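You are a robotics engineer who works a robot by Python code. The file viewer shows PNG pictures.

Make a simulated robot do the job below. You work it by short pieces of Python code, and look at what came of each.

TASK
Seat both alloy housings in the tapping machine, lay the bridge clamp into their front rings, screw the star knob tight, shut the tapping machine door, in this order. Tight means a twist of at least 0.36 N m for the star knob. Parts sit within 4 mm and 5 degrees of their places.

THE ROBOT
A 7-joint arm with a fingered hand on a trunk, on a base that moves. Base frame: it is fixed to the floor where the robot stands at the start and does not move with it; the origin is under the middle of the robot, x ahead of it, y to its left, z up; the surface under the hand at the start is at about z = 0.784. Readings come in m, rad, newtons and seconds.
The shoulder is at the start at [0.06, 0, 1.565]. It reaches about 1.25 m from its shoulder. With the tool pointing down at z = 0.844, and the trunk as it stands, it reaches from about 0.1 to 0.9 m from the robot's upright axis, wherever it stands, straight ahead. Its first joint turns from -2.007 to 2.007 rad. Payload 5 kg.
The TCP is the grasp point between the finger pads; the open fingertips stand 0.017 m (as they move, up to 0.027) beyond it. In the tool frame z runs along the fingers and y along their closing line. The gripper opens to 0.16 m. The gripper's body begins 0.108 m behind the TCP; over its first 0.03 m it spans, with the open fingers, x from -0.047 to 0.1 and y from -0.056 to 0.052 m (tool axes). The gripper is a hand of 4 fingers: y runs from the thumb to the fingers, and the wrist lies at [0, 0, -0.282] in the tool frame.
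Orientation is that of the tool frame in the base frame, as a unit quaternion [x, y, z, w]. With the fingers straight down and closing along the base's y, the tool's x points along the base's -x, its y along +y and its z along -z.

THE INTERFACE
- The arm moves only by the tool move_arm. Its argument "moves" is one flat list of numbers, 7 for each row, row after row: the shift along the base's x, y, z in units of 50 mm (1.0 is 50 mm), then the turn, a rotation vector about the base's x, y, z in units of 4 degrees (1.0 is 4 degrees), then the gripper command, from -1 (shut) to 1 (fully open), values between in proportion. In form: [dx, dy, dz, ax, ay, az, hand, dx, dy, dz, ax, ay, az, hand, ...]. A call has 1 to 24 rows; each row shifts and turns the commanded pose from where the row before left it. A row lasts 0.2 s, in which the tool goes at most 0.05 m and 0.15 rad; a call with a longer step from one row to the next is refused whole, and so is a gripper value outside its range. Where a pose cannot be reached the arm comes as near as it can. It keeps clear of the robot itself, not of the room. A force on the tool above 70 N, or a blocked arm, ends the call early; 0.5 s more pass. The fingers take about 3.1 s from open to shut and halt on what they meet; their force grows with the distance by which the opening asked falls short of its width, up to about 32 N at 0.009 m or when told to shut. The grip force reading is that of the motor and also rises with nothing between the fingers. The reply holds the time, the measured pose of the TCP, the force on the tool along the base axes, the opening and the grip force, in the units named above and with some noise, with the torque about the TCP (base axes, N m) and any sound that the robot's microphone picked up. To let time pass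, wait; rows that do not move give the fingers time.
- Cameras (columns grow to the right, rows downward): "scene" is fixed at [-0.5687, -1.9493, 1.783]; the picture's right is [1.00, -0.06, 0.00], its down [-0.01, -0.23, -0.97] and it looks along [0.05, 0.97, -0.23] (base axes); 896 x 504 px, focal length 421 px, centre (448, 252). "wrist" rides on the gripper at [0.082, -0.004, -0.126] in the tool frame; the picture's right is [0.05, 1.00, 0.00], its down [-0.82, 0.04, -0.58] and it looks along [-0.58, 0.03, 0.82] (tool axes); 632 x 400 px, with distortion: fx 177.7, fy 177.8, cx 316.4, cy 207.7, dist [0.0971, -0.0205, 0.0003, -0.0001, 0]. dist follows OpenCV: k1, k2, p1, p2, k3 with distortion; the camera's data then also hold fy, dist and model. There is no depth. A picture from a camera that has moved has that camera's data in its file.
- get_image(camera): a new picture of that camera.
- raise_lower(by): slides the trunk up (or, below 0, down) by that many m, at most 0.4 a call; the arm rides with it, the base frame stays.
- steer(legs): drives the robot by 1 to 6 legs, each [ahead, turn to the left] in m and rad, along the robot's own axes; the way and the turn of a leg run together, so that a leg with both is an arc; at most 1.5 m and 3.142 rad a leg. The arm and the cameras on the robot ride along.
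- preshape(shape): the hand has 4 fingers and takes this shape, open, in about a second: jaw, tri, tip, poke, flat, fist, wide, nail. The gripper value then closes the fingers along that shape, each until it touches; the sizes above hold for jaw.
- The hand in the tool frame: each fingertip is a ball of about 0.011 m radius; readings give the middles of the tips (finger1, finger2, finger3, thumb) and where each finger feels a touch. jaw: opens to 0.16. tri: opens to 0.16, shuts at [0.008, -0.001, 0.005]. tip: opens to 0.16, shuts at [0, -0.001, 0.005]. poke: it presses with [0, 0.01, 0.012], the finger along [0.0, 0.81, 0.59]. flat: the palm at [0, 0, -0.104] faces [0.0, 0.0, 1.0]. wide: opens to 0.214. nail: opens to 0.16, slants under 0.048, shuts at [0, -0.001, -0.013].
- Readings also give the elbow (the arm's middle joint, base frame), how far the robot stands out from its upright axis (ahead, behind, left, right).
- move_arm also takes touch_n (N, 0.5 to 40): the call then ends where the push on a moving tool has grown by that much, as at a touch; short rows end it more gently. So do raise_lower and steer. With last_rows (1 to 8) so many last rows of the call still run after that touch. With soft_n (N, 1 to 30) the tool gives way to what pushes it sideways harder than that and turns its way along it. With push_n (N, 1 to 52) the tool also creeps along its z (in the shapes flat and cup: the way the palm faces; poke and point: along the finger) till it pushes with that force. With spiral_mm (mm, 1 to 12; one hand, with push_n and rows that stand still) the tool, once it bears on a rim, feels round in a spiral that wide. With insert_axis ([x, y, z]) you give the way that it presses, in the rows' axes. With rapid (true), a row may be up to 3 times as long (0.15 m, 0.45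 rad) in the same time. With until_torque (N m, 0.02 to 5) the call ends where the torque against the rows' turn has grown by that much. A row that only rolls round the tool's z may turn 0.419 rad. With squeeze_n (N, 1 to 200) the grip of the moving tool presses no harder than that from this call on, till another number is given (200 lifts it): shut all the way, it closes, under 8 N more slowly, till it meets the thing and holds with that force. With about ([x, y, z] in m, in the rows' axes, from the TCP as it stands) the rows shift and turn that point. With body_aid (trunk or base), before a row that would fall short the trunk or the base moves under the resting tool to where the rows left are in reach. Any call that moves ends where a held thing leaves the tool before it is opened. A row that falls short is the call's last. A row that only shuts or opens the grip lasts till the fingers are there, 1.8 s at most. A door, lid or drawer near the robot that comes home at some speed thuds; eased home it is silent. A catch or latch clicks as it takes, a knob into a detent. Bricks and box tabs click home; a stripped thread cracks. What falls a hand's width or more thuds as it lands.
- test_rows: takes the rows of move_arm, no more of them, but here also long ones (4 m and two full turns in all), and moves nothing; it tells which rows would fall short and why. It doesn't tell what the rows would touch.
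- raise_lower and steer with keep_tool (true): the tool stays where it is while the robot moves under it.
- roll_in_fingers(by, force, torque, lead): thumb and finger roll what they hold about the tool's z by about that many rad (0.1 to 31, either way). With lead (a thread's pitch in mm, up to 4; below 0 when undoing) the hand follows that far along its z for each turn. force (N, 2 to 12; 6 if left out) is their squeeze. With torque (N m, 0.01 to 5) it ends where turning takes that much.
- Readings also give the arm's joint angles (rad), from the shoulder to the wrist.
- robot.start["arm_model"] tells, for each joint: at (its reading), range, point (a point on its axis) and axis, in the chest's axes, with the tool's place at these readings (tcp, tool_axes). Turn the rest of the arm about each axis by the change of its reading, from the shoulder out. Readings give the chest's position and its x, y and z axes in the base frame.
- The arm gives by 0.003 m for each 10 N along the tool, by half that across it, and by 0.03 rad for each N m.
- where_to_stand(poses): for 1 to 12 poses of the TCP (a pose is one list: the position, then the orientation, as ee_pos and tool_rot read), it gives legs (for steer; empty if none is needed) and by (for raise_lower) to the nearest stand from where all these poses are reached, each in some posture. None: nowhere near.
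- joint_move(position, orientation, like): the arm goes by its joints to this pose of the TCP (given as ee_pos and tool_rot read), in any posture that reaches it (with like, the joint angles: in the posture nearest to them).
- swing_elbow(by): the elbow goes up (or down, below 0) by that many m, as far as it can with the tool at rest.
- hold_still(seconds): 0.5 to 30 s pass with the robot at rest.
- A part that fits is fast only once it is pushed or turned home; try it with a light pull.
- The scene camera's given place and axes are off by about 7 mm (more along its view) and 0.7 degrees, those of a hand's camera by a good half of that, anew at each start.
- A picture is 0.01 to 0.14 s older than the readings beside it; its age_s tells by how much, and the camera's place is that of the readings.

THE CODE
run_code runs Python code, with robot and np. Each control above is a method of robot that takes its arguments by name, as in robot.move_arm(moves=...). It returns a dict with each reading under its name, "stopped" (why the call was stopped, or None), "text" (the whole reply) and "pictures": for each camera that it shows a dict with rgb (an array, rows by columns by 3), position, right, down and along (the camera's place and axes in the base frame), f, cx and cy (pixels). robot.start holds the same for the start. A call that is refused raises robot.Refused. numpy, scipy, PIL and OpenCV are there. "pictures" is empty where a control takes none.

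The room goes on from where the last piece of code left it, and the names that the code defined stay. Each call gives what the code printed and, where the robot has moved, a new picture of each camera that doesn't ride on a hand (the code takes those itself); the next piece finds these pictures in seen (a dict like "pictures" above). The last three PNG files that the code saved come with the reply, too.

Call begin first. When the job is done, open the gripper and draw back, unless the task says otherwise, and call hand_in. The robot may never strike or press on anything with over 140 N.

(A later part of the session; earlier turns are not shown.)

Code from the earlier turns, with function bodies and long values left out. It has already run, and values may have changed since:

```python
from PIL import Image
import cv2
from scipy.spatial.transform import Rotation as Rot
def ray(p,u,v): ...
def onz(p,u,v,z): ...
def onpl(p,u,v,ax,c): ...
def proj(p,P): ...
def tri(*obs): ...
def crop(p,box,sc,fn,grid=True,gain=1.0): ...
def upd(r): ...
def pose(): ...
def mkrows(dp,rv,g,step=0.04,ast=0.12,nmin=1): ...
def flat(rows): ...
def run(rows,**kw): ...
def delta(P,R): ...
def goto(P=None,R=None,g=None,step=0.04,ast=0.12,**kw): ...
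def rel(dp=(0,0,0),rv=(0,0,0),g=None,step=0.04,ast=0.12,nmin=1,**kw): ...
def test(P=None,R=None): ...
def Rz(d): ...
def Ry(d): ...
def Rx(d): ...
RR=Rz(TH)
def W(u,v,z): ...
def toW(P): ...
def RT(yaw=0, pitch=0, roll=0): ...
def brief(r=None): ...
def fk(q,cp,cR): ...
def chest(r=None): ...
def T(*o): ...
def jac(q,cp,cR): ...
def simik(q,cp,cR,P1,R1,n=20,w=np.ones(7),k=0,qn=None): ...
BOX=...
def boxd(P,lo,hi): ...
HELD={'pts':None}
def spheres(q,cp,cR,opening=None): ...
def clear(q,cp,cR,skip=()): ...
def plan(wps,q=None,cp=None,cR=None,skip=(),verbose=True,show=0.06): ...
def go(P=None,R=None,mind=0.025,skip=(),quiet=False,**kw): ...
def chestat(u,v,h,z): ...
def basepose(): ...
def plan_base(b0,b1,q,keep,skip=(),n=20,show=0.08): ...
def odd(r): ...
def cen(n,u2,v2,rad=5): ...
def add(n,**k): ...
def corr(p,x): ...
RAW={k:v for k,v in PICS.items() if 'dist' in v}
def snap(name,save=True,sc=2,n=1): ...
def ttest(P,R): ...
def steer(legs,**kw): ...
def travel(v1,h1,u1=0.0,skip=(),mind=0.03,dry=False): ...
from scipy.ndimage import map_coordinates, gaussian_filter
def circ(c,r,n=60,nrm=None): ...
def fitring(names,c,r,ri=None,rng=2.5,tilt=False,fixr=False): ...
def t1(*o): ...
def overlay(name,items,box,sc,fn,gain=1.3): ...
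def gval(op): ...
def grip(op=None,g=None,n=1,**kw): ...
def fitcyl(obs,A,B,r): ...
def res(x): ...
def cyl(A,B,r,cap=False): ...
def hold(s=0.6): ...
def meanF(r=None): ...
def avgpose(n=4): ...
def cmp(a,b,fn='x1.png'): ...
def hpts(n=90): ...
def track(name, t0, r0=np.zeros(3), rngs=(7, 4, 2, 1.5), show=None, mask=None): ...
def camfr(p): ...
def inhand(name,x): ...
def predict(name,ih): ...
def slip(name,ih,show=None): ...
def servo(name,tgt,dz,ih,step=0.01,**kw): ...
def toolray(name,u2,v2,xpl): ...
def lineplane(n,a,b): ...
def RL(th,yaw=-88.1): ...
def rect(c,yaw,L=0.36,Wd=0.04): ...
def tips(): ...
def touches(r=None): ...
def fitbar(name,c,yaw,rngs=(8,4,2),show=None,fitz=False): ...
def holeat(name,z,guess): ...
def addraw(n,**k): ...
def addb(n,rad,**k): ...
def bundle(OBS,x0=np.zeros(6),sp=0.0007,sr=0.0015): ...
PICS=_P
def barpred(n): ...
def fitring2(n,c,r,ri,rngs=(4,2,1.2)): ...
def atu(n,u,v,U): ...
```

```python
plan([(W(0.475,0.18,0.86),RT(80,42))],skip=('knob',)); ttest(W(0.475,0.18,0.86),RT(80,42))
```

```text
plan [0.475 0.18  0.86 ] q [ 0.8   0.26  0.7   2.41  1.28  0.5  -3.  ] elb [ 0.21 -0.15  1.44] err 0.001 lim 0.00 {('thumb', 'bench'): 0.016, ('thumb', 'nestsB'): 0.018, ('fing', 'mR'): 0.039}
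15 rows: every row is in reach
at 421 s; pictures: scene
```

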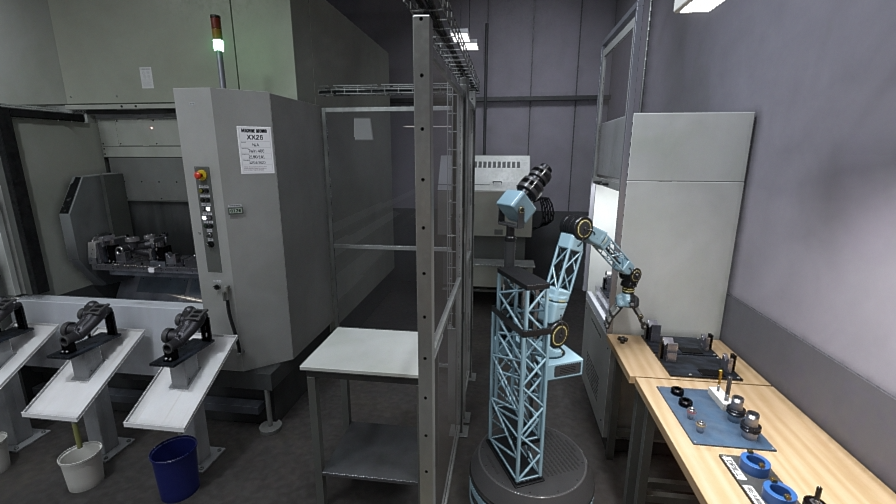

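```python
grip(0.09)
w,q=plan([(W(0.465,0.17,0.865),RT(55,35))],skip=('knob',))
if w>0.02 and abs(q[0])<0.6:
    go(W(0.465,0.17,0.865),RT(55,35),skip=('knob',),mind=0.02); snap('o3',n=4)
    uv=proj(PICS['o3'],W(0.468,0.205,0.80))[0].astype(int); crop(PICS['o3'],(uv[0]-45,uv[1]-40,uv[0]+45,uv[1]+40),10,'x1.png',gain=2)
crop(PICS['o1'],(305,120,375,190),10,'x2.png',gain=2); crop(PICS['o2'],(283,150,353,220),10,'x3.png',gain=2)
```

```text
>> ['mean force: [-0.06, -0.11, -0.01]', "joints allow a turn about the tool's z of: [1.396, -0.524]"]
 plan [0.465 0.17  0.865] q [ 0.03  0.07  0.05  2.51  1.52  0.28 -3.  ] elb [ 0.12 -0.09  1.46] err 0.000 lim 0.00 {('thumb', 'bench'): 0.05, ('fing', 'bench'): 0.056, ('thumb', 'nestsB'): 0.056}
t 426.7 uvz [0.4659 0.1677 0.8702] ypr [60.13 30.21 -1.39] F [0.2 0.4 0.5] M [ 0.   -0.01  0.01] op 0.0895 gf 0.0 stop None
   J [0.431, 0.07, 0.466, 2.45, 0.955, 0.279, -3.025] elbow [ 0.1241 -0.1021  1.4608] base [-0.0038 -0.1504] 25.17 chest z 0.9656
at 427 s; pictures: scene, x1.png, x2.png, x3.png
```

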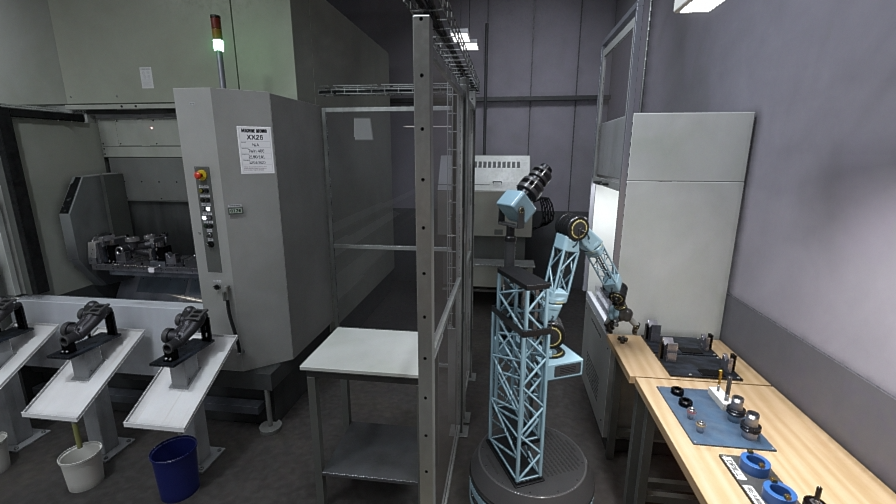

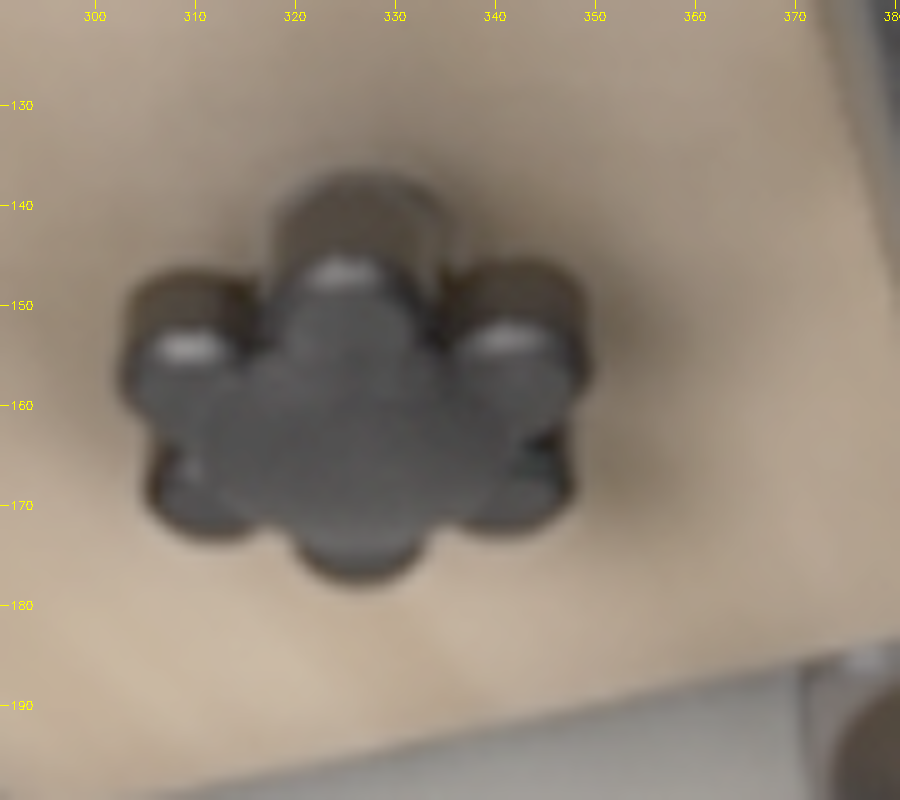

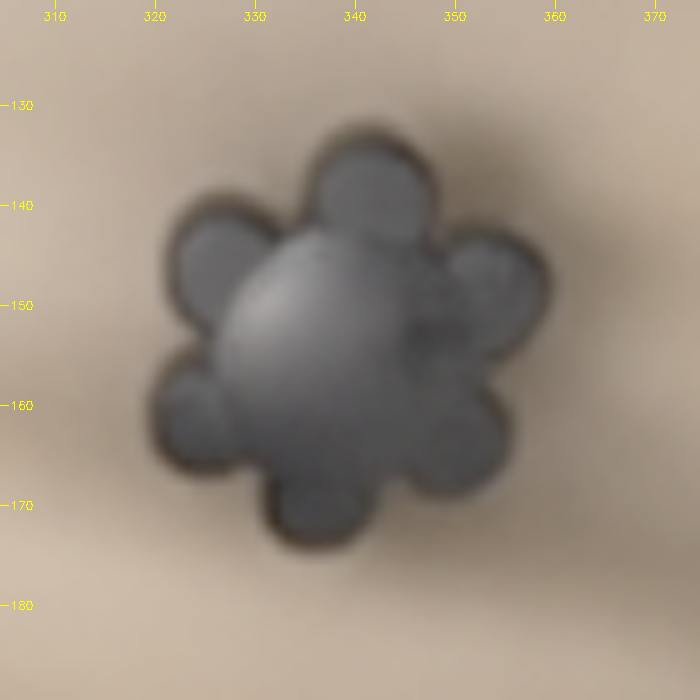

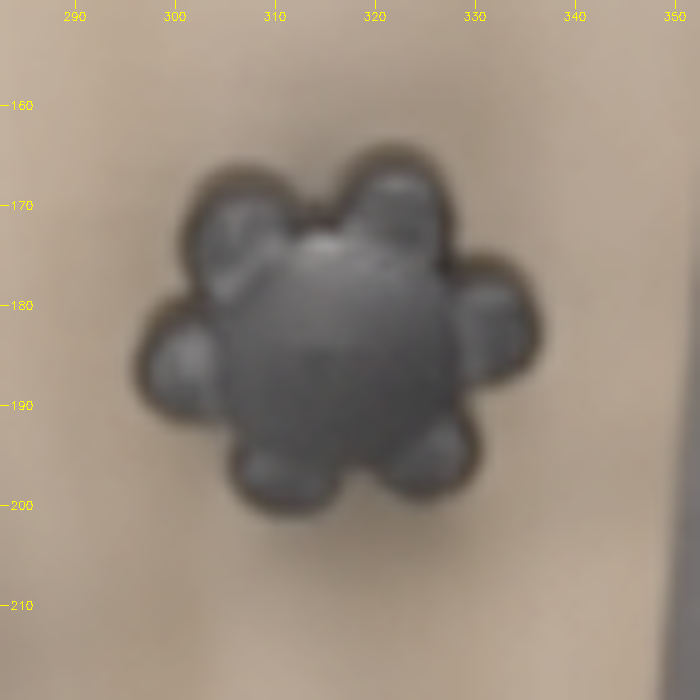

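```python
from scipy.optimize import minimize
def knobmask(p,x,box,sc=4):
    u,v,z0,z1,R,a,phi=x; m=np.zeros(((box[3]-box[1])*sc,(box[2]-box[0])*sc),np.uint8)
    cs=[([u+R*np.cos(np.radians(phi+60*k)),v+R*np.sin(np.radians(phi+60*k))],a) for k in range(6)]+[([u,v],R*0.88)]
    for c,r in cs:
        P=np.vstack([circ([*c,z0],r,24),circ([*c,z1-0.001],r,24),circ([*c,z1],r-0.0015,24)]); q=((proj(p,P)-box[:2]+.5)*sc-.5)*16
        cv2.fillConvexPoly(m,cv2.convexHull(np.round(q).astype(np.int32)),255,cv2.LINE_AA,4)
    return cv2.resize(m,None,fx=1/sc,fy=1/sc,interpolation=cv2.INTER_AREA)/255.
def darkmask(p,box,thr):
    g=p['rgb'][box[1]:box[3],box[0]:box[2],0].astype(float); return np.clip((thr+12-g)/24,0,1)
KV={}
for n in ('o1','o2','o3'):
    uv=proj(PICS[n],W(0.468,0.205,0.805))[0].astype(int); box=np.array([uv[0]-32,uv[1]-30,uv[0]+32,uv[1]+30]); g=PICS[n]['rgb'][box[1]:box[3],box[0]:box[2],0]
    KV[n]=(box,darkmask(PICS[n],box,np.median(g)*0.48))
S=np.array([.001,.001,.001,.001,.001,.001,3])
def cost(y): return sum(((knobmask(PICS[n],y*S,b)-m)**2).sum() for n,(b,m) in KV.items())
best=None
for ph in (0,20,40):
    y0=np.array([.468,.205,.797,.811,.019,.0075,ph])/S
    s=minimize(cost,y0,method='Nelder-Mead',options=dict(initial_simplex=np.vstack([y0,y0+2*np.eye(7)]),maxfev=700,xatol=.05,fatol=.1))
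    print(s.x*S,s.fun)
    if best is None or s.fun<best.fun: best=s
KX=best.x*S
Image.fromarray((np.hstack([np.dstack([knobmask(PICS[n],KX,b),m,m]) for n,(b,m) in KV.items()])*255).astype(np.uint8)).resize((64*3*6,60*6),Image.NEAREST).save('x1.png')
```

```text
[0.4767 0.1972 0.7984 0.808  0.0191 0.0086 6.668 ] 368.8894881199539
[0.4767 0.1972 0.7987 0.8079 0.019  0.0087 6.4225] 369.43939430988087
[ 0.4767  0.1972  0.7986  0.808   0.019   0.0087 66.5597] 369.2261017301038
at 427 s; pictures: x1.png
```

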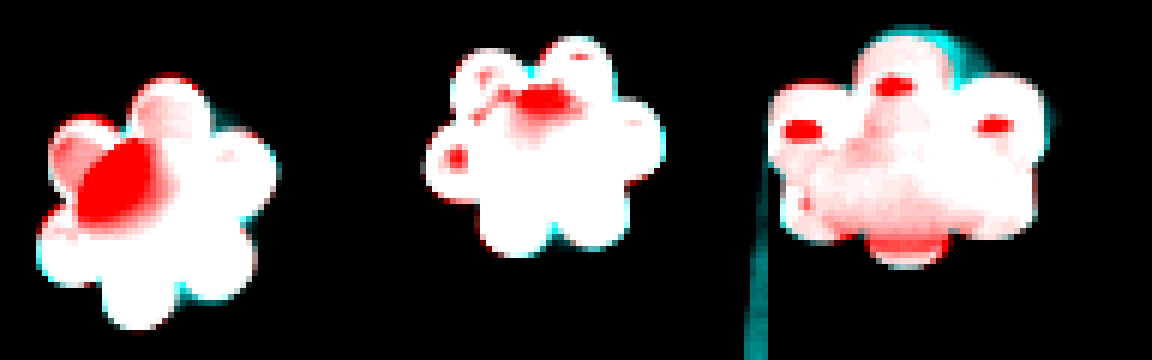

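```python
del BOX['knob']
go(W(0.48,0.17,0.93),RT(66.5,5),quiet=True,mind=0.02)
grip(0.075)
go(W(KX[0],KX[1],0.86),RT(66.5),mind=0.015); snap('o4',n=3)
def fitknob(n,x0,free=(0,1,6),show=None,thr=None,half=34):
    p=PICS[n]; uv=proj(p,W(x0[0],x0[1],x0[3]))[0].astype(int); box=np.array([uv[0]-half,uv[1]-half,uv[0]+half,uv[1]+half])
    im=p['rgb'][box[1]:box[3],box[0]:box[2]].astype(float); c=im[...,0]-im[...,2]; t=np.percentile(c,85)*0.45 if thr is None else thr; m=np.clip((t-c)/(t*0.8)+.5,0,1)
    x0=np.array(x0,float); f=list(free)
    def mk(y): x=x0.copy(); x[f]=y*S[f]; return x
    y0=x0[f]/S[f]; s=minimize(lambda y:((knobmask(p,mk(y),box)-m)**2).sum(),y0,method='Nelder-Mead',options=dict(initial_simplex=np.vstack([y0,y0+1.5*np.eye(len(f))]),maxfev=300,xatol=.03,fatol=.05))
    x=mk(s.x); print(n,'knob',x,round(s.fun,1))
    if show: Image.fromarray(np.hstack([(np.dstack([knobmask(p,x,box),m,m])*255).astype(np.uint8),(255*(im/255)**.6).astype(np.uint8)])).resize((half*4*8,half*2*8),Image.BICUBIC).save(show)
    return x
k4=fitknob('o4',KX,show='x1.png'); 
for n in ('o1','o2','o3'): fitknob(n,KX)
```

```text
>> ['mean force: [-0.05, 0.21, 0.01]', "joints allow a turn about the tool's z of: [5.236, -0.873]"]
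t 430.3 uvz [0.4764 0.1974 0.8611] ypr [66.58 -0.    0.  ] F [-0.3 -0.5  0.4] M [ 0.   -0.06  0.02] op 0.0758 gf 0.2 stop None
   J [0.044, 0.283, 0.281, 2.075, -0.106, 0.798, -1.991] elbow [ 0.2078 -0.043   1.4328] base [-0.0039 -0.1504] 25.17 chest z 0.9658
o4 knob [0.4779 0.1979 0.7984 0.808  0.0191 0.0086 6.3026] 43.0
o1 knob [0.4771 0.1975 0.7984 0.808  0.0191 0.0086 6.8147] 64.1
o2 knob [0.4764 0.1973 0.7984 0.808  0.0191 0.0086 6.5393] 29.9
o3 knob [0.4756 0.1954 0.7984 0.808  0.0191 0.0086 8.5262] 360.9
at 430 s; pictures: scene, o4.png, x1.png
```

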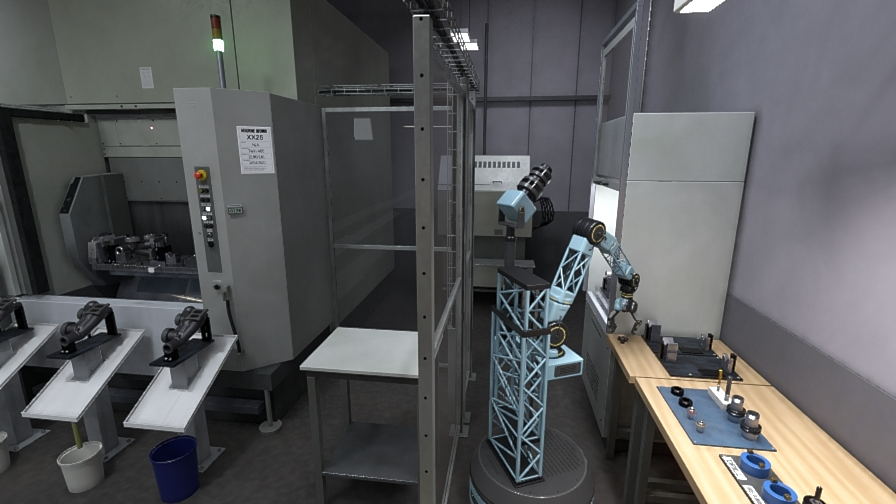

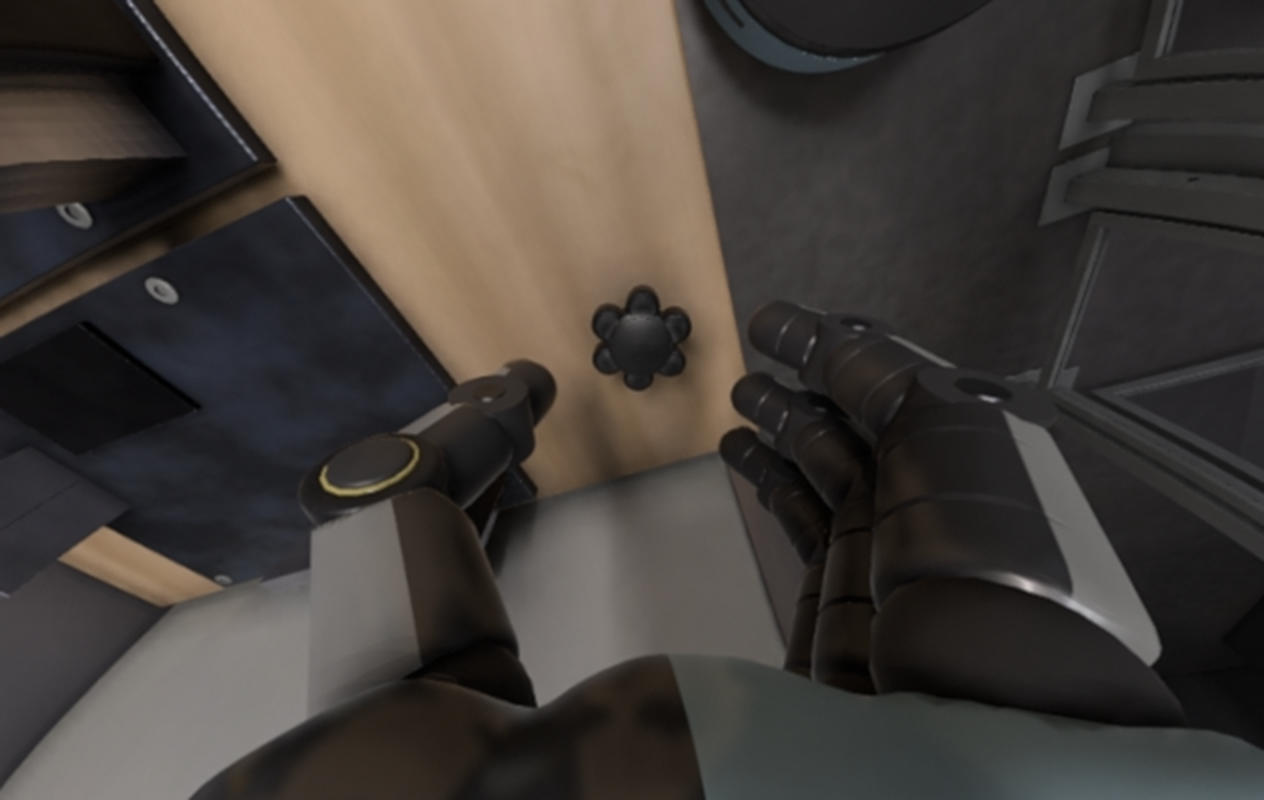

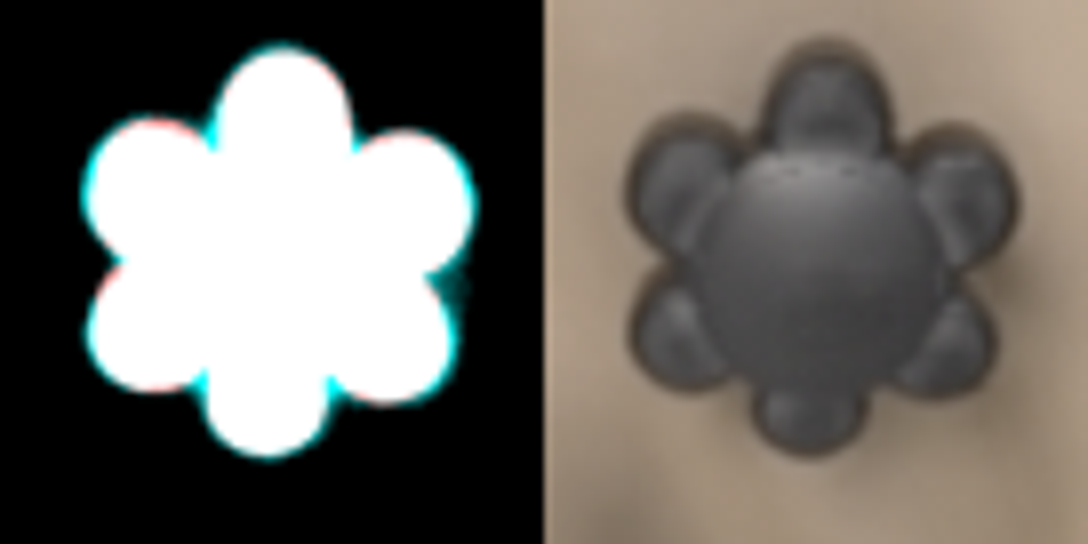

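```python
Ts=[];Rs=[]
for k,p in RAW.items():
    if 'ee' in PICS[k]:
        P,R=PICS[k]['ee']; Ts.append(R.inv().apply(p['position']-P)); Rs.append((R.inv()*Rot.from_matrix(np.array([p['right'],p['down'],p['along']]).T)).as_quat())
CT=np.mean(Ts,0); CR=Rot.from_quat(Rs).mean(); print(len(Ts),CT,np.std(Ts,0))
def toolof(n):
    p=RAW[n]; R=Rot.from_matrix(np.array([p['right'],p['down'],p['along']]).T)*CR.inv(); return toW(p['position']-R.apply(CT)),RR.inv()*R
Pt,Rt=toolof('o4'); d=k4[:2]-Pt[:2]; print(Pt,d)
r=rel(W(d[0],d[1],0.8085-Pt[2]),step=0.008,touch_n=3); brief(); print(tips())
snap('o5',n=2,save=False); k5=fitknob('o5',k4,show='x1.png',half=38); Pt,Rt=toolof('o5'); print('in tool',Rt.inv().apply([k5[0]-Pt[0],k5[1]-Pt[1],0.8032-Pt[2]]))
grip(0.056,n=2,squeeze_n=6); r=grip(0.03,n=3,squeeze_n=6); brief(); print(r['fingertips'])
snap('o6',n=2);
```

```text
62 [ 0.0817 -0.0043 -0.1259] [0.0008 0.0008 0.0009]
[0.4766 0.1981 0.8618] [ 0.0013 -0.0002]
t 432.8 uvz [0.4778 0.1972 0.808 ] ypr [66.58  0.1  -0.05] F [ 0.6  0.5 -0.1] M [ 0.02 -0.02 -0.01] op 0.0758 gf 0.2 stop None
   J [0.031, 0.358, 0.267, 2.112, -0.143, 0.688, -1.962] elbow [ 0.239  -0.0255  1.4186] base [-0.0038 -0.1504] 25.17 chest z 0.9658
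[[0.4215 0.1886 0.8025]
 [0.4338 0.2167 0.8022]
 [0.4458 0.2436 0.802 ]
 [0.5248 0.1766 0.804 ]]
o5 knob [0.4772 0.1986 0.7984 0.808  0.0191 0.0086 6.6329] 73.1
in tool [0.0001 0.0006 0.0052]
   >> ['mean force: [-0.05, 0.14, 0.07]', "joints allow a turn about the tool's z of: [2.618, -1.222]"]
   >> ['mean force: [0.07, -0.03, -0.13]', 'touch: [-, [-0.0039, 0.0268, 0.0069], -, [-0.0043, -0.0227, 0.004]]', "joints allow a turn about the tool's z of: [2.618, -1.222]"]
t 435.7 uvz [0.4777 0.1971 0.8081] ypr [66.58  0.1  -0.05] F [-0.1  0.2  0.1] M [0.   0.   0.01] op 0.0405 gf 6.2 stop None
   J [0.031, 0.358, 0.267, 2.112, -0.143, 0.688, -1.962] elbow [ 0.239  -0.0255  1.4186] base [-0.0038 -0.1504] 25.17 chest z 0.9658
[[0.03, 0.0264, 0.0061], [-0.0007, 0.0349, 0.0071], [-0.0303, 0.0274, 0.0053], [0.0, -0.0328, 0.0037]]
at 436 s; pictures: scene, x1.png, o6.png
```

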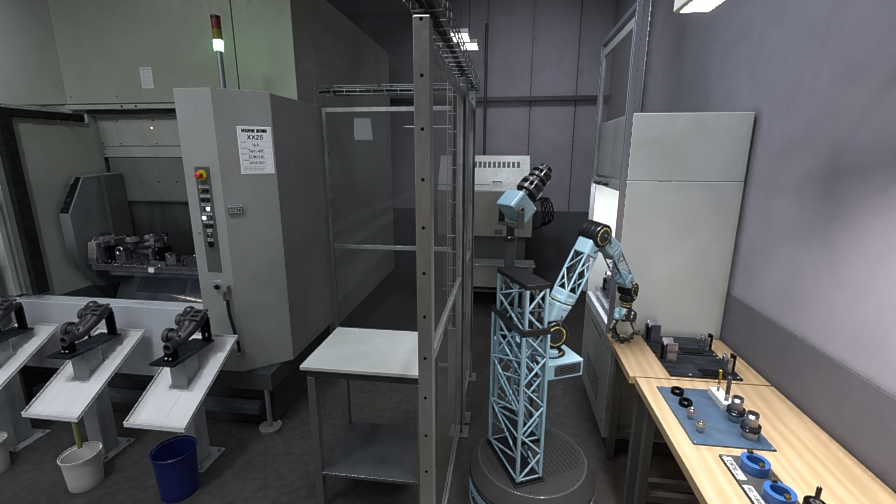

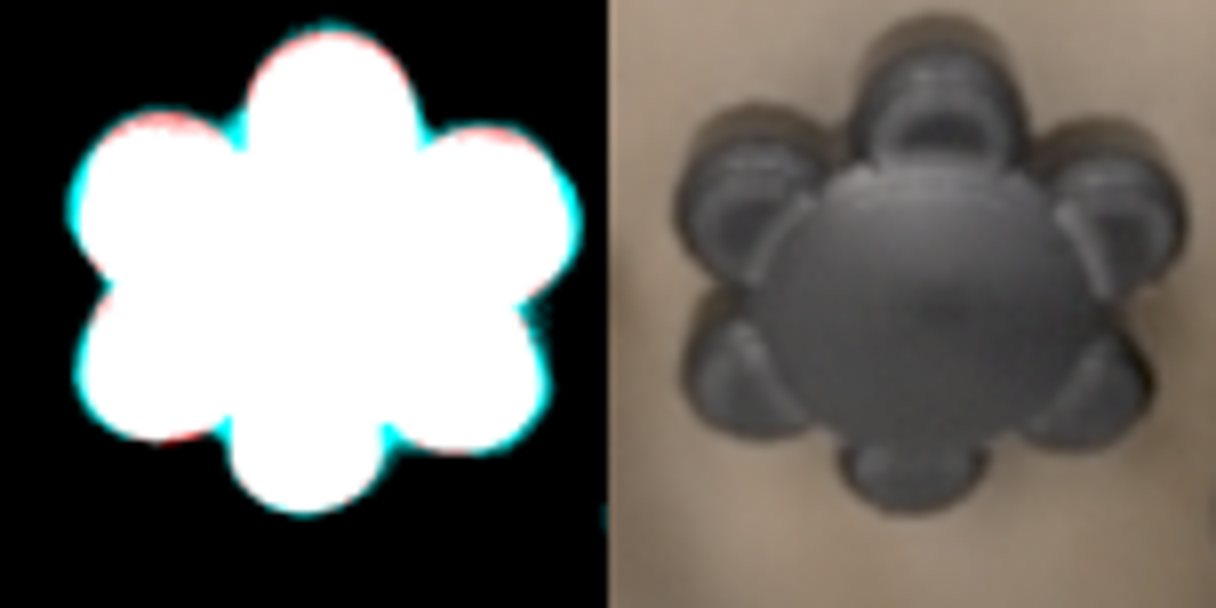

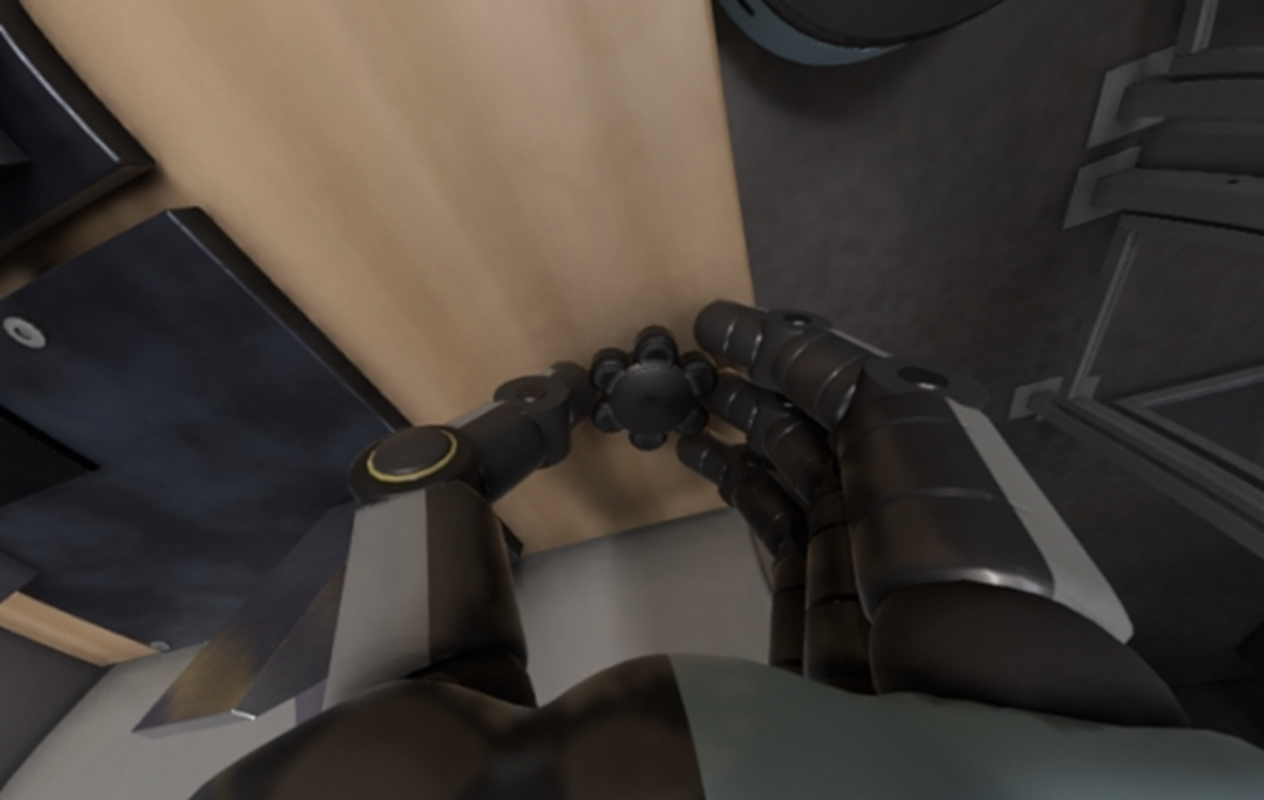

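```python
r=grip(g=-1,n=3,squeeze_n=16); print(r['opening'],r['gripper_force'],r['fingertips']); snap('o7',n=2,save=False)
r=grip(g=-1,n=3,squeeze_n=200); print(r['opening'],r['gripper_force'],r['fingertips']); snap('o8',n=2,save=False)
def strip(names,box=(280,145,370,235),sc=5,fn='x1.png',gain=2):
    ims=[]
    for n in names: crop(PICS[n],box,sc,fn,gain=gain); ims.append(np.array(Image.open(fn)))
    Image.fromarray(np.hstack(ims)).save(fn)
strip(['o5','o7','o8'])
```

```text
>> ['mean force: [-0.15, 0.0, 0.03]', 'touch: [[0.0249, 0.0128, 0.0043], [-0.003, 0.0302, 0.0065], -, [-0.0032, -0.0194, 0.0039]]', "joints allow a turn about the tool's z of: [2.618, -1.222]"]
0.0358 16.2 [[0.0295, 0.0207, 0.0053], [-0.0001, 0.0352, 0.007], [-0.0299, 0.0204, 0.0051], [-0.0001, -0.0292, 0.0027]]
   >> ['mean force: [-0.34, -0.1, 0.32]', 'touch: [[0.0246, 0.0133, 0.0038], [-0.0028, 0.0299, 0.0072], [-0.0251, 0.0122, 0.0037], [-0.0021, -0.0196, 0.004]]', "joints allow a turn about the tool's z of: [2.618, -1.222]"]
0.0345 22.5 [[0.0296, 0.0201, 0.0045], [-0.0001, 0.0352, 0.007], [-0.0291, 0.019, 0.0045], [0.0005, -0.0282, 0.0032]]
at 437 s; pictures: scene, x1.png
```

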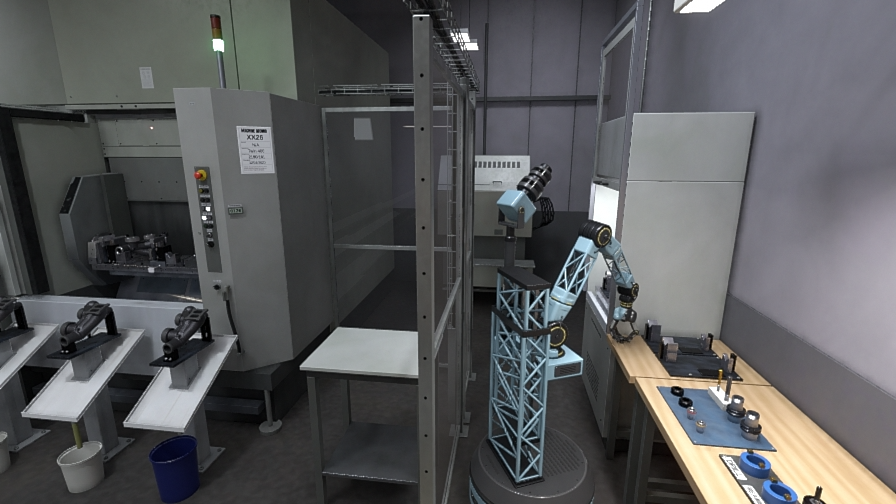

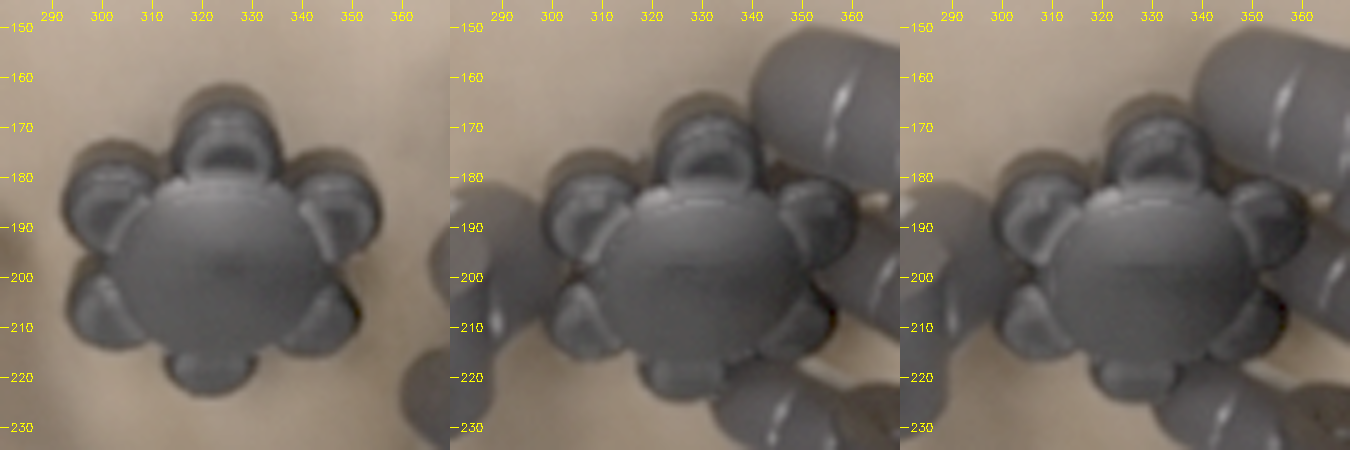

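```python
def match(a,b,c=(323,197),rad=24,init=(0,0),euclid=True):
    A=cv2.GaussianBlur(PICS[a]['rgb'].mean(2).astype(np.float32),(0,0),0.6); B=cv2.GaussianBlur(PICS[b]['rgb'].mean(2).astype(np.float32),(0,0),0.6)
    f=lambda X:np.log(X+8)-cv2.GaussianBlur(np.log(X+8),(0,0),3)
    A=f(A);B=f(B); ys,xs=np.mgrid[-rad:rad+1,-rad-4:rad+5]; m=(xs/(rad+3))**2+(ys/rad)**2<1; xs=xs[m];ys=ys[m]; a0=A[ys+c[1],xs+c[0]]; a0=(a0-a0.mean())/a0.std()
    def cost(y):
        b0=map_coordinates(B,[ys+c[1]+y[1],xs+c[0]+y[0]],order=1); return -np.mean(a0*(b0-b0.mean())/b0.std())
    g=[(cost((dx+init[0],dy+init[1])),dx+init[0],dy+init[1]) for dx in range(-8,9) for dy in range(-8,9)]; _,dx,dy=min(g)
    s=minimize(cost,[dx,dy],method='Nelder-Mead',options=dict(initial_simplex=[[dx,dy],[dx+.5,dy],[dx,dy+.5]],xatol=.02)); return s.x,-s.fun
sh,sc_=match('o5','o8'); print(sh,sc_)
uv5=proj(PICS['o5'],W(k5[0],k5[1],0.808))[0]; X=toW(onz(PICS['o5'],*(uv5+sh),0.808)); Pt,Rt=toolof('o5'); KT=Rt.inv().apply(X-Pt); print('knob top centre in tool',KT)
r=rel((0,0,0.02),step=0.004); snap('o9',n=2,save=False); print(match('o8','o9',c=(329,199),rad=20)); brief()
HELD['pts']=[(np.array([0,0.005,0.008]),0.03)]
rel(W(0,-0.02,0.08),step=0.02)
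b=basepose(); rad=0.475
go(W(b[0]+rad*np.cos(np.radians(b[2])),b[1]+rad*np.sin(np.radians(b[2])),1.09),RT(50))
travel(0.52,24)
go(W(0.52,0.745,1.14),RT(80),quiet=True)
snap('p0',n=2,save=False); print(match('o8','p0',c=(329,199),rad=20))
```

```text
[5.9086 1.8677] 0.8317307233810425
knob top centre in tool [-0.0015  0.0058  0.0004]
(array([-0.0517, -0.028 ]), np.float64(0.9811143279075623))
t 438.8 uvz [0.4786 0.1975 0.8277] ypr [66.58  0.1  -0.05] F [ 0.3  0.9 -1.8] M [-0.03  0.03  0.01] op 0.0345 gf 22.3 stop None
   J [0.042, 0.328, 0.278, 2.098, -0.129, 0.73, -1.974] elbow [ 0.23   -0.034   1.4252] base [-0.0038 -0.1504] 25.17 chest z 0.9657
t 441.8 uvz [0.4278 0.0519 1.089 ] ypr [50.2  -0.36  0.01] F [-0.  -0.5  0.2] M [-0.06  0.05 -0.01] op 0.0335 gf 23.5 stop None
   J [0.213, -0.162, 0.176, 2.028, 0.03, 1.276, -2.051] elbow [ 0.0097 -0.1226  1.4646] base [-0.0038 -0.1504] 25.17 chest z 0.9657
 base [-0.   -0.15 89.67  0.97] tcp [0.004 0.325 1.09 ] q [ 0.21 -0.16  0.18  2.03  0.03  1.28 -2.05] elb [-0.02 -0.13  1.47] {}
 base [ 0.    0.52 89.67  0.97] tcp [0.008 0.996 1.09 ] q [ 0.21 -0.16  0.18  2.03  0.03  1.28 -2.05] elb [-0.02  0.54  1.47] {}
 base [ 0.    0.52 24.    0.97] tcp [0.437 0.709 1.09 ] q [ 0.21 -0.16  0.18  2.03  0.03  1.28 -2.05] elb [0.02 0.54 1.47] {}
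   >> ['touch: [[0.0258, 0.012, 0.0035], [-0.002, 0.0286, 0.0065], [-0.0258, 0.0116, 0.0043], [-0.0022, -0.0198, 0.004]]']
   >> ['touch: [[0.0249, 0.012, 0.004], [-0.0019, 0.0286, 0.0069], [-0.0247, 0.0114, 0.0039], [-0.0022, -0.021, 0.0034]]']
   >> ['touch: [[0.025, 0.012, 0.0035], [-0.0017, 0.0287, 0.0071], [-0.0255, 0.011, 0.0037], [-0.0027, -0.0215, 0.0042]]']
t 452.1 uvz [0.4405 0.7148 1.0898] ypr [48.86 -0.07  0.15] F [-0.1  0.4 -0.8] M [-0.02  0.01 -0.02] op 0.0334 gf 21.7 stop None
   J [0.211, -0.162, 0.176, 2.026, 0.031, 1.279, -2.051] elbow [0.018  0.5474 1.4651] base [0.006  0.5246] 23.79 chest z 0.9656
(array([-1.4512,  1.2594]), np.float64(0.6012813448905945))
at 454 s; pictures: scene
```

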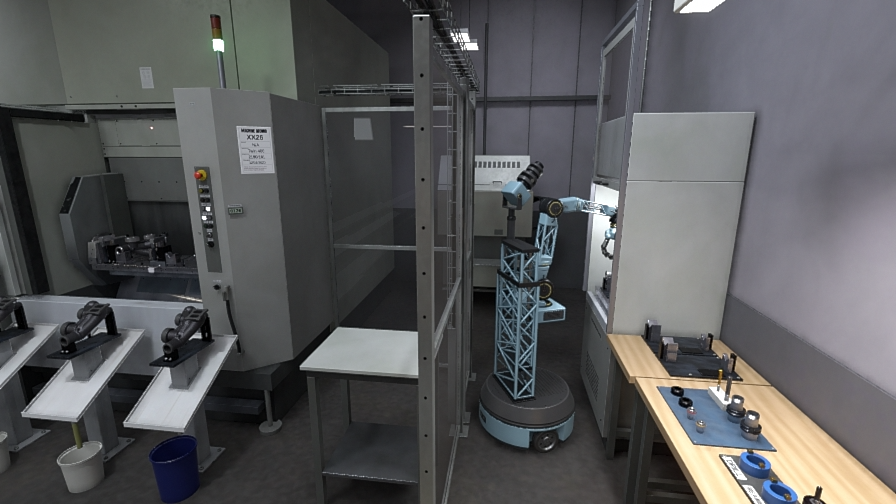

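```python
go(W(0.638,0.7494,1.145),RT(90)); snap('p1',n=4)
strip(['o8','p0','p1'],box=(280,120,370,235))
```

```text
t 454.7 uvz [0.638  0.75   1.1451] ypr [89.94 -0.07 -0.09] F [-0.3 -0.1 -0.7] M [ 0.01 -0.01 -0.04] op 0.0321 gf 23.6 stop None
   J [0.194, 0.218, 0.138, 1.485, -0.031, 1.438, -2.777] elbow [0.2046 0.5878 1.4418] base [0.0059 0.5245] 23.91 chest z 0.9656
at 455 s; pictures: scene, p1.png, x1.png
```

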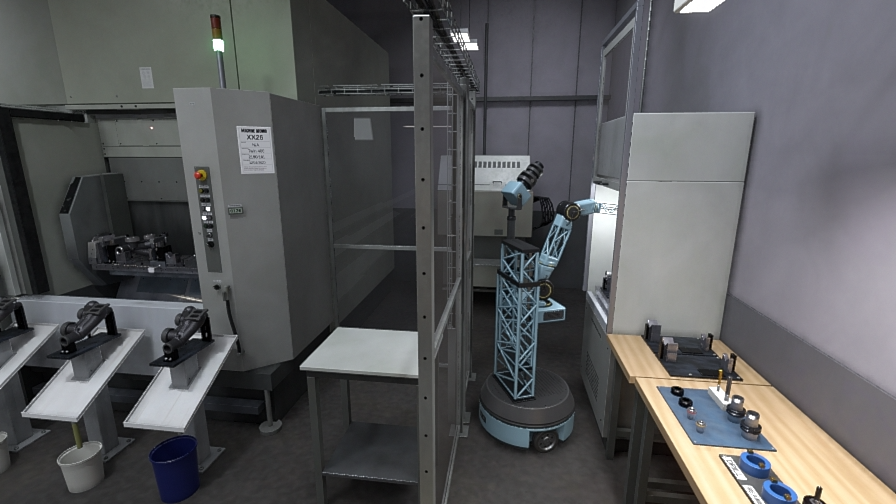

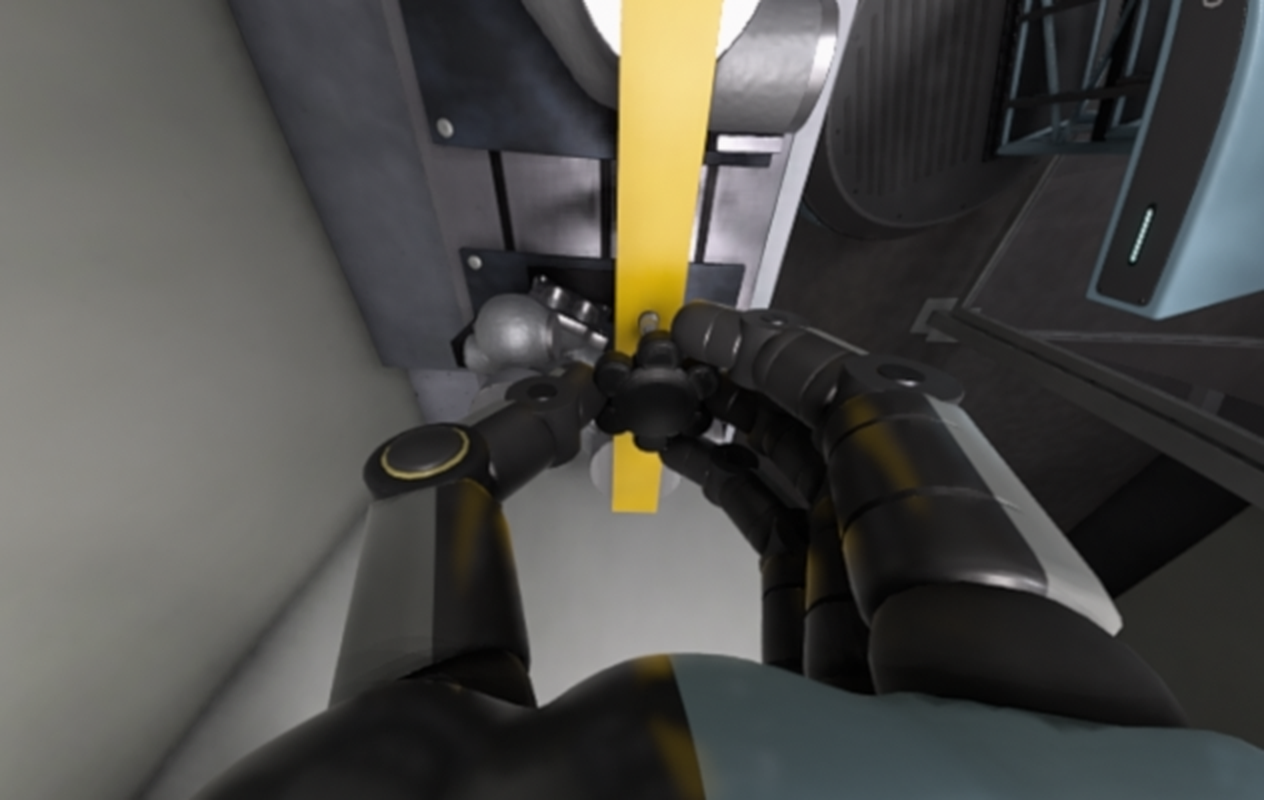

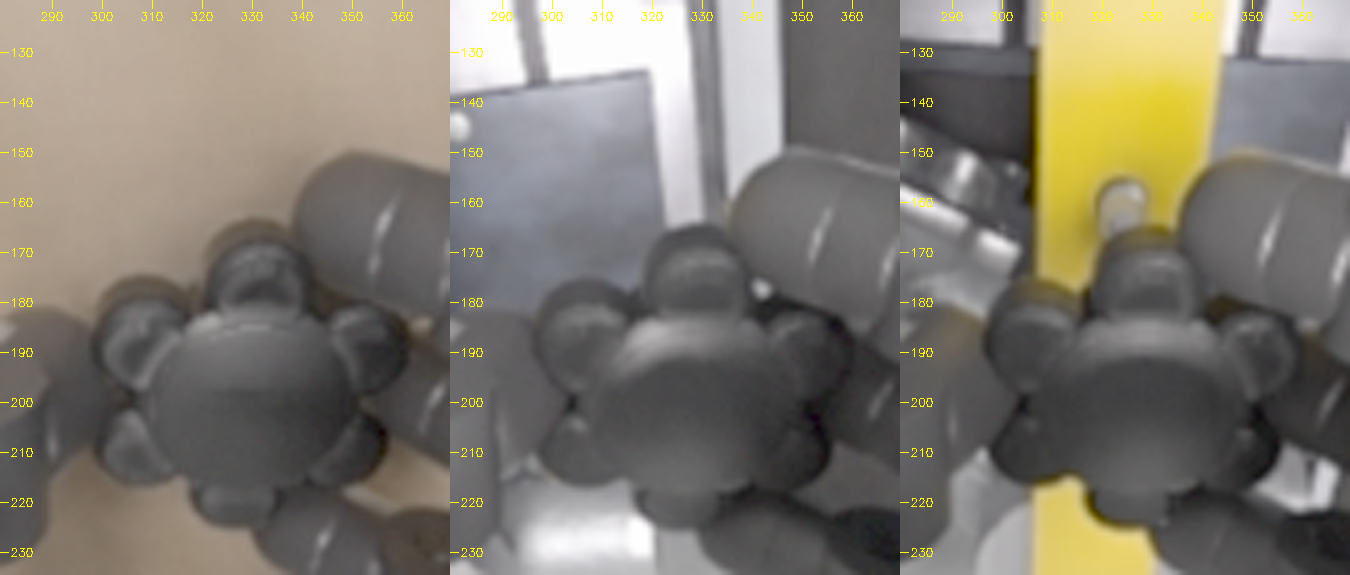

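```python
rel(W(0,0.025,-0.02)); snap('p2',n=4,save=False)
overlay('p2',[('c',[.6336,.7494,1.070],.0045),('c',[.6336,.7494,1.055],.0063)],(300,120,350,170),16,'x1.png',gain=1.2)
print(toolof('p2')[0],toolof('p1')[0]); print(proj(PICS['p2'],W(.6336,.7494,1.07)),proj(PICS['p1'],W(.6336,.7494,1.07)))
strip(['p1','p2'],box=(280,120,370,235),fn='x2.png',sc=7)
```

```text
[0.6379 0.7758 1.1256] [0.6381 0.7496 1.1436]
[[327.3182 147.6023]] [[324.7374 165.8501]]
at 455 s; pictures: scene, x1.png, x2.png
```

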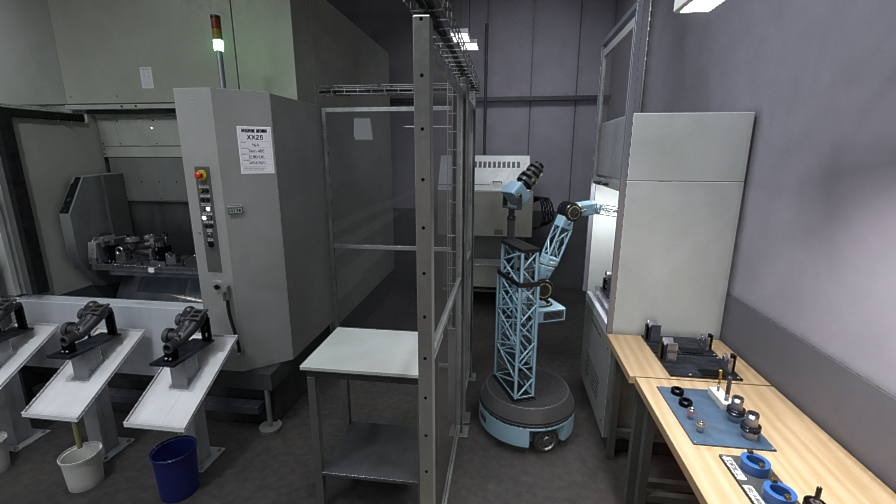

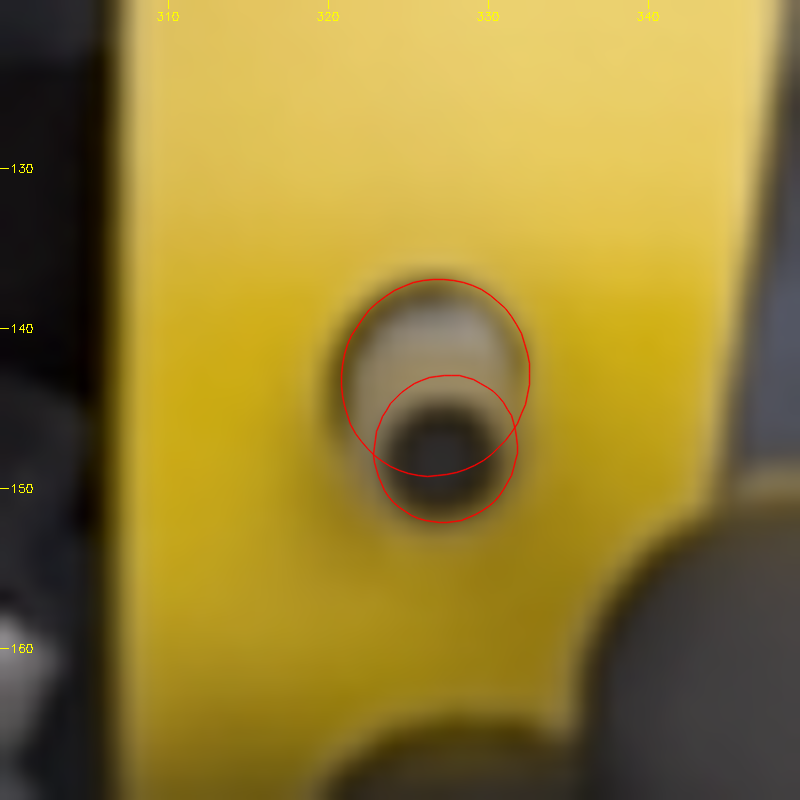

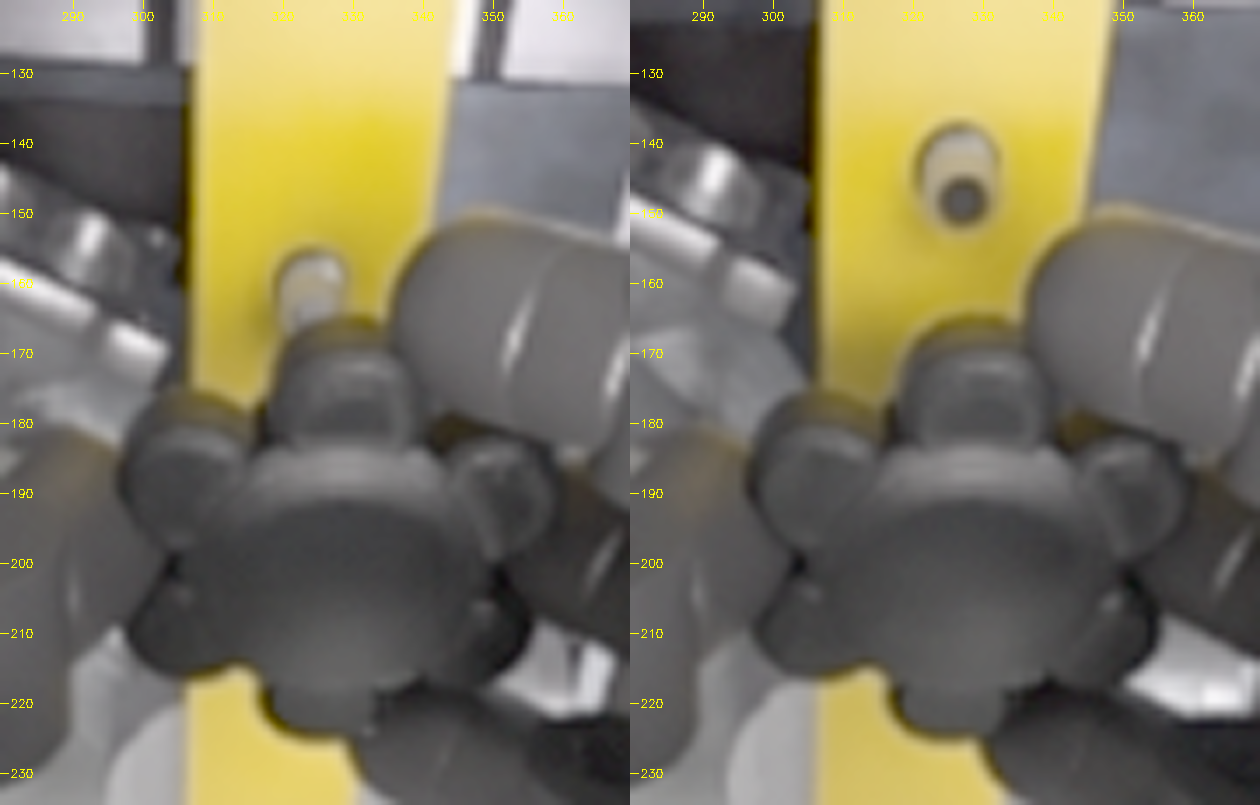

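```python
sp=toW(onz(PICS['p2'],327.0,148.1,1.070)); Pt,Rt=toolof('p2'); kc=Pt+Rt.apply([-0.001,0.0044,0]); d=sp-kc; print(sp,kc,d)
rel(W(d[0],d[1],-0.018),step=0.008)
r=rel((0,0,-0.022),step=0.001,touch_n=3); brief(); odd(r)
r=hold(0.6); print(meanF(),toW(r['moment']))
snap('p3',n=3,save=False); print(toolof('p3')[0]); strip(['p2','p3'],box=(280,120,370,235),sc=7)
```

```text
[0.6339 0.7499 1.07  ] [0.6335 0.7769 1.1256] [ 0.0004 -0.0269 -0.0556]
STOPPED: stopped in row 14: the force on the tool changed by as much as was asked; the commanded pose now lies on the row's line, as far along as the tool got
t 460.2 uvz [0.6385 0.7494 1.0945] ypr [89.85  0.05 -0.48] F [-0.2  0.6  0.5] M [0.03 0.04 0.04] op 0.0327 gf 27.5 stop stopped in row 14: the force on the tool changed by as much as was asked; the commanded pose now lies on the row's line, as far along as the tool got
   J [0.199, 0.223, 0.14, 1.585, -0.033, 1.328, -2.777] elbow [0.21   0.5886 1.4421] base [0.006  0.5246] 23.91 chest z 0.9656
   >> ['touch: [[0.0253, 0.0108, 0.0042], [-0.0005, 0.0284, 0.0059], [-0.026, 0.0109, 0.0029], [-0.0004, -0.0208, 0.0042]]', "joints allow a turn about the tool's z of: [5.934, -0.175]", "stopped in row 14: the force on the tool changed by as much as was asked; the commanded pose now lies on the row's line, as far along as the tool got"]
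[-1.0863  0.8435  0.25  ] [ 0.0706  0.0039 -0.02  ]
[0.6364 0.7483 1.095 ]
at 461 s; pictures: scene, x1.png
```

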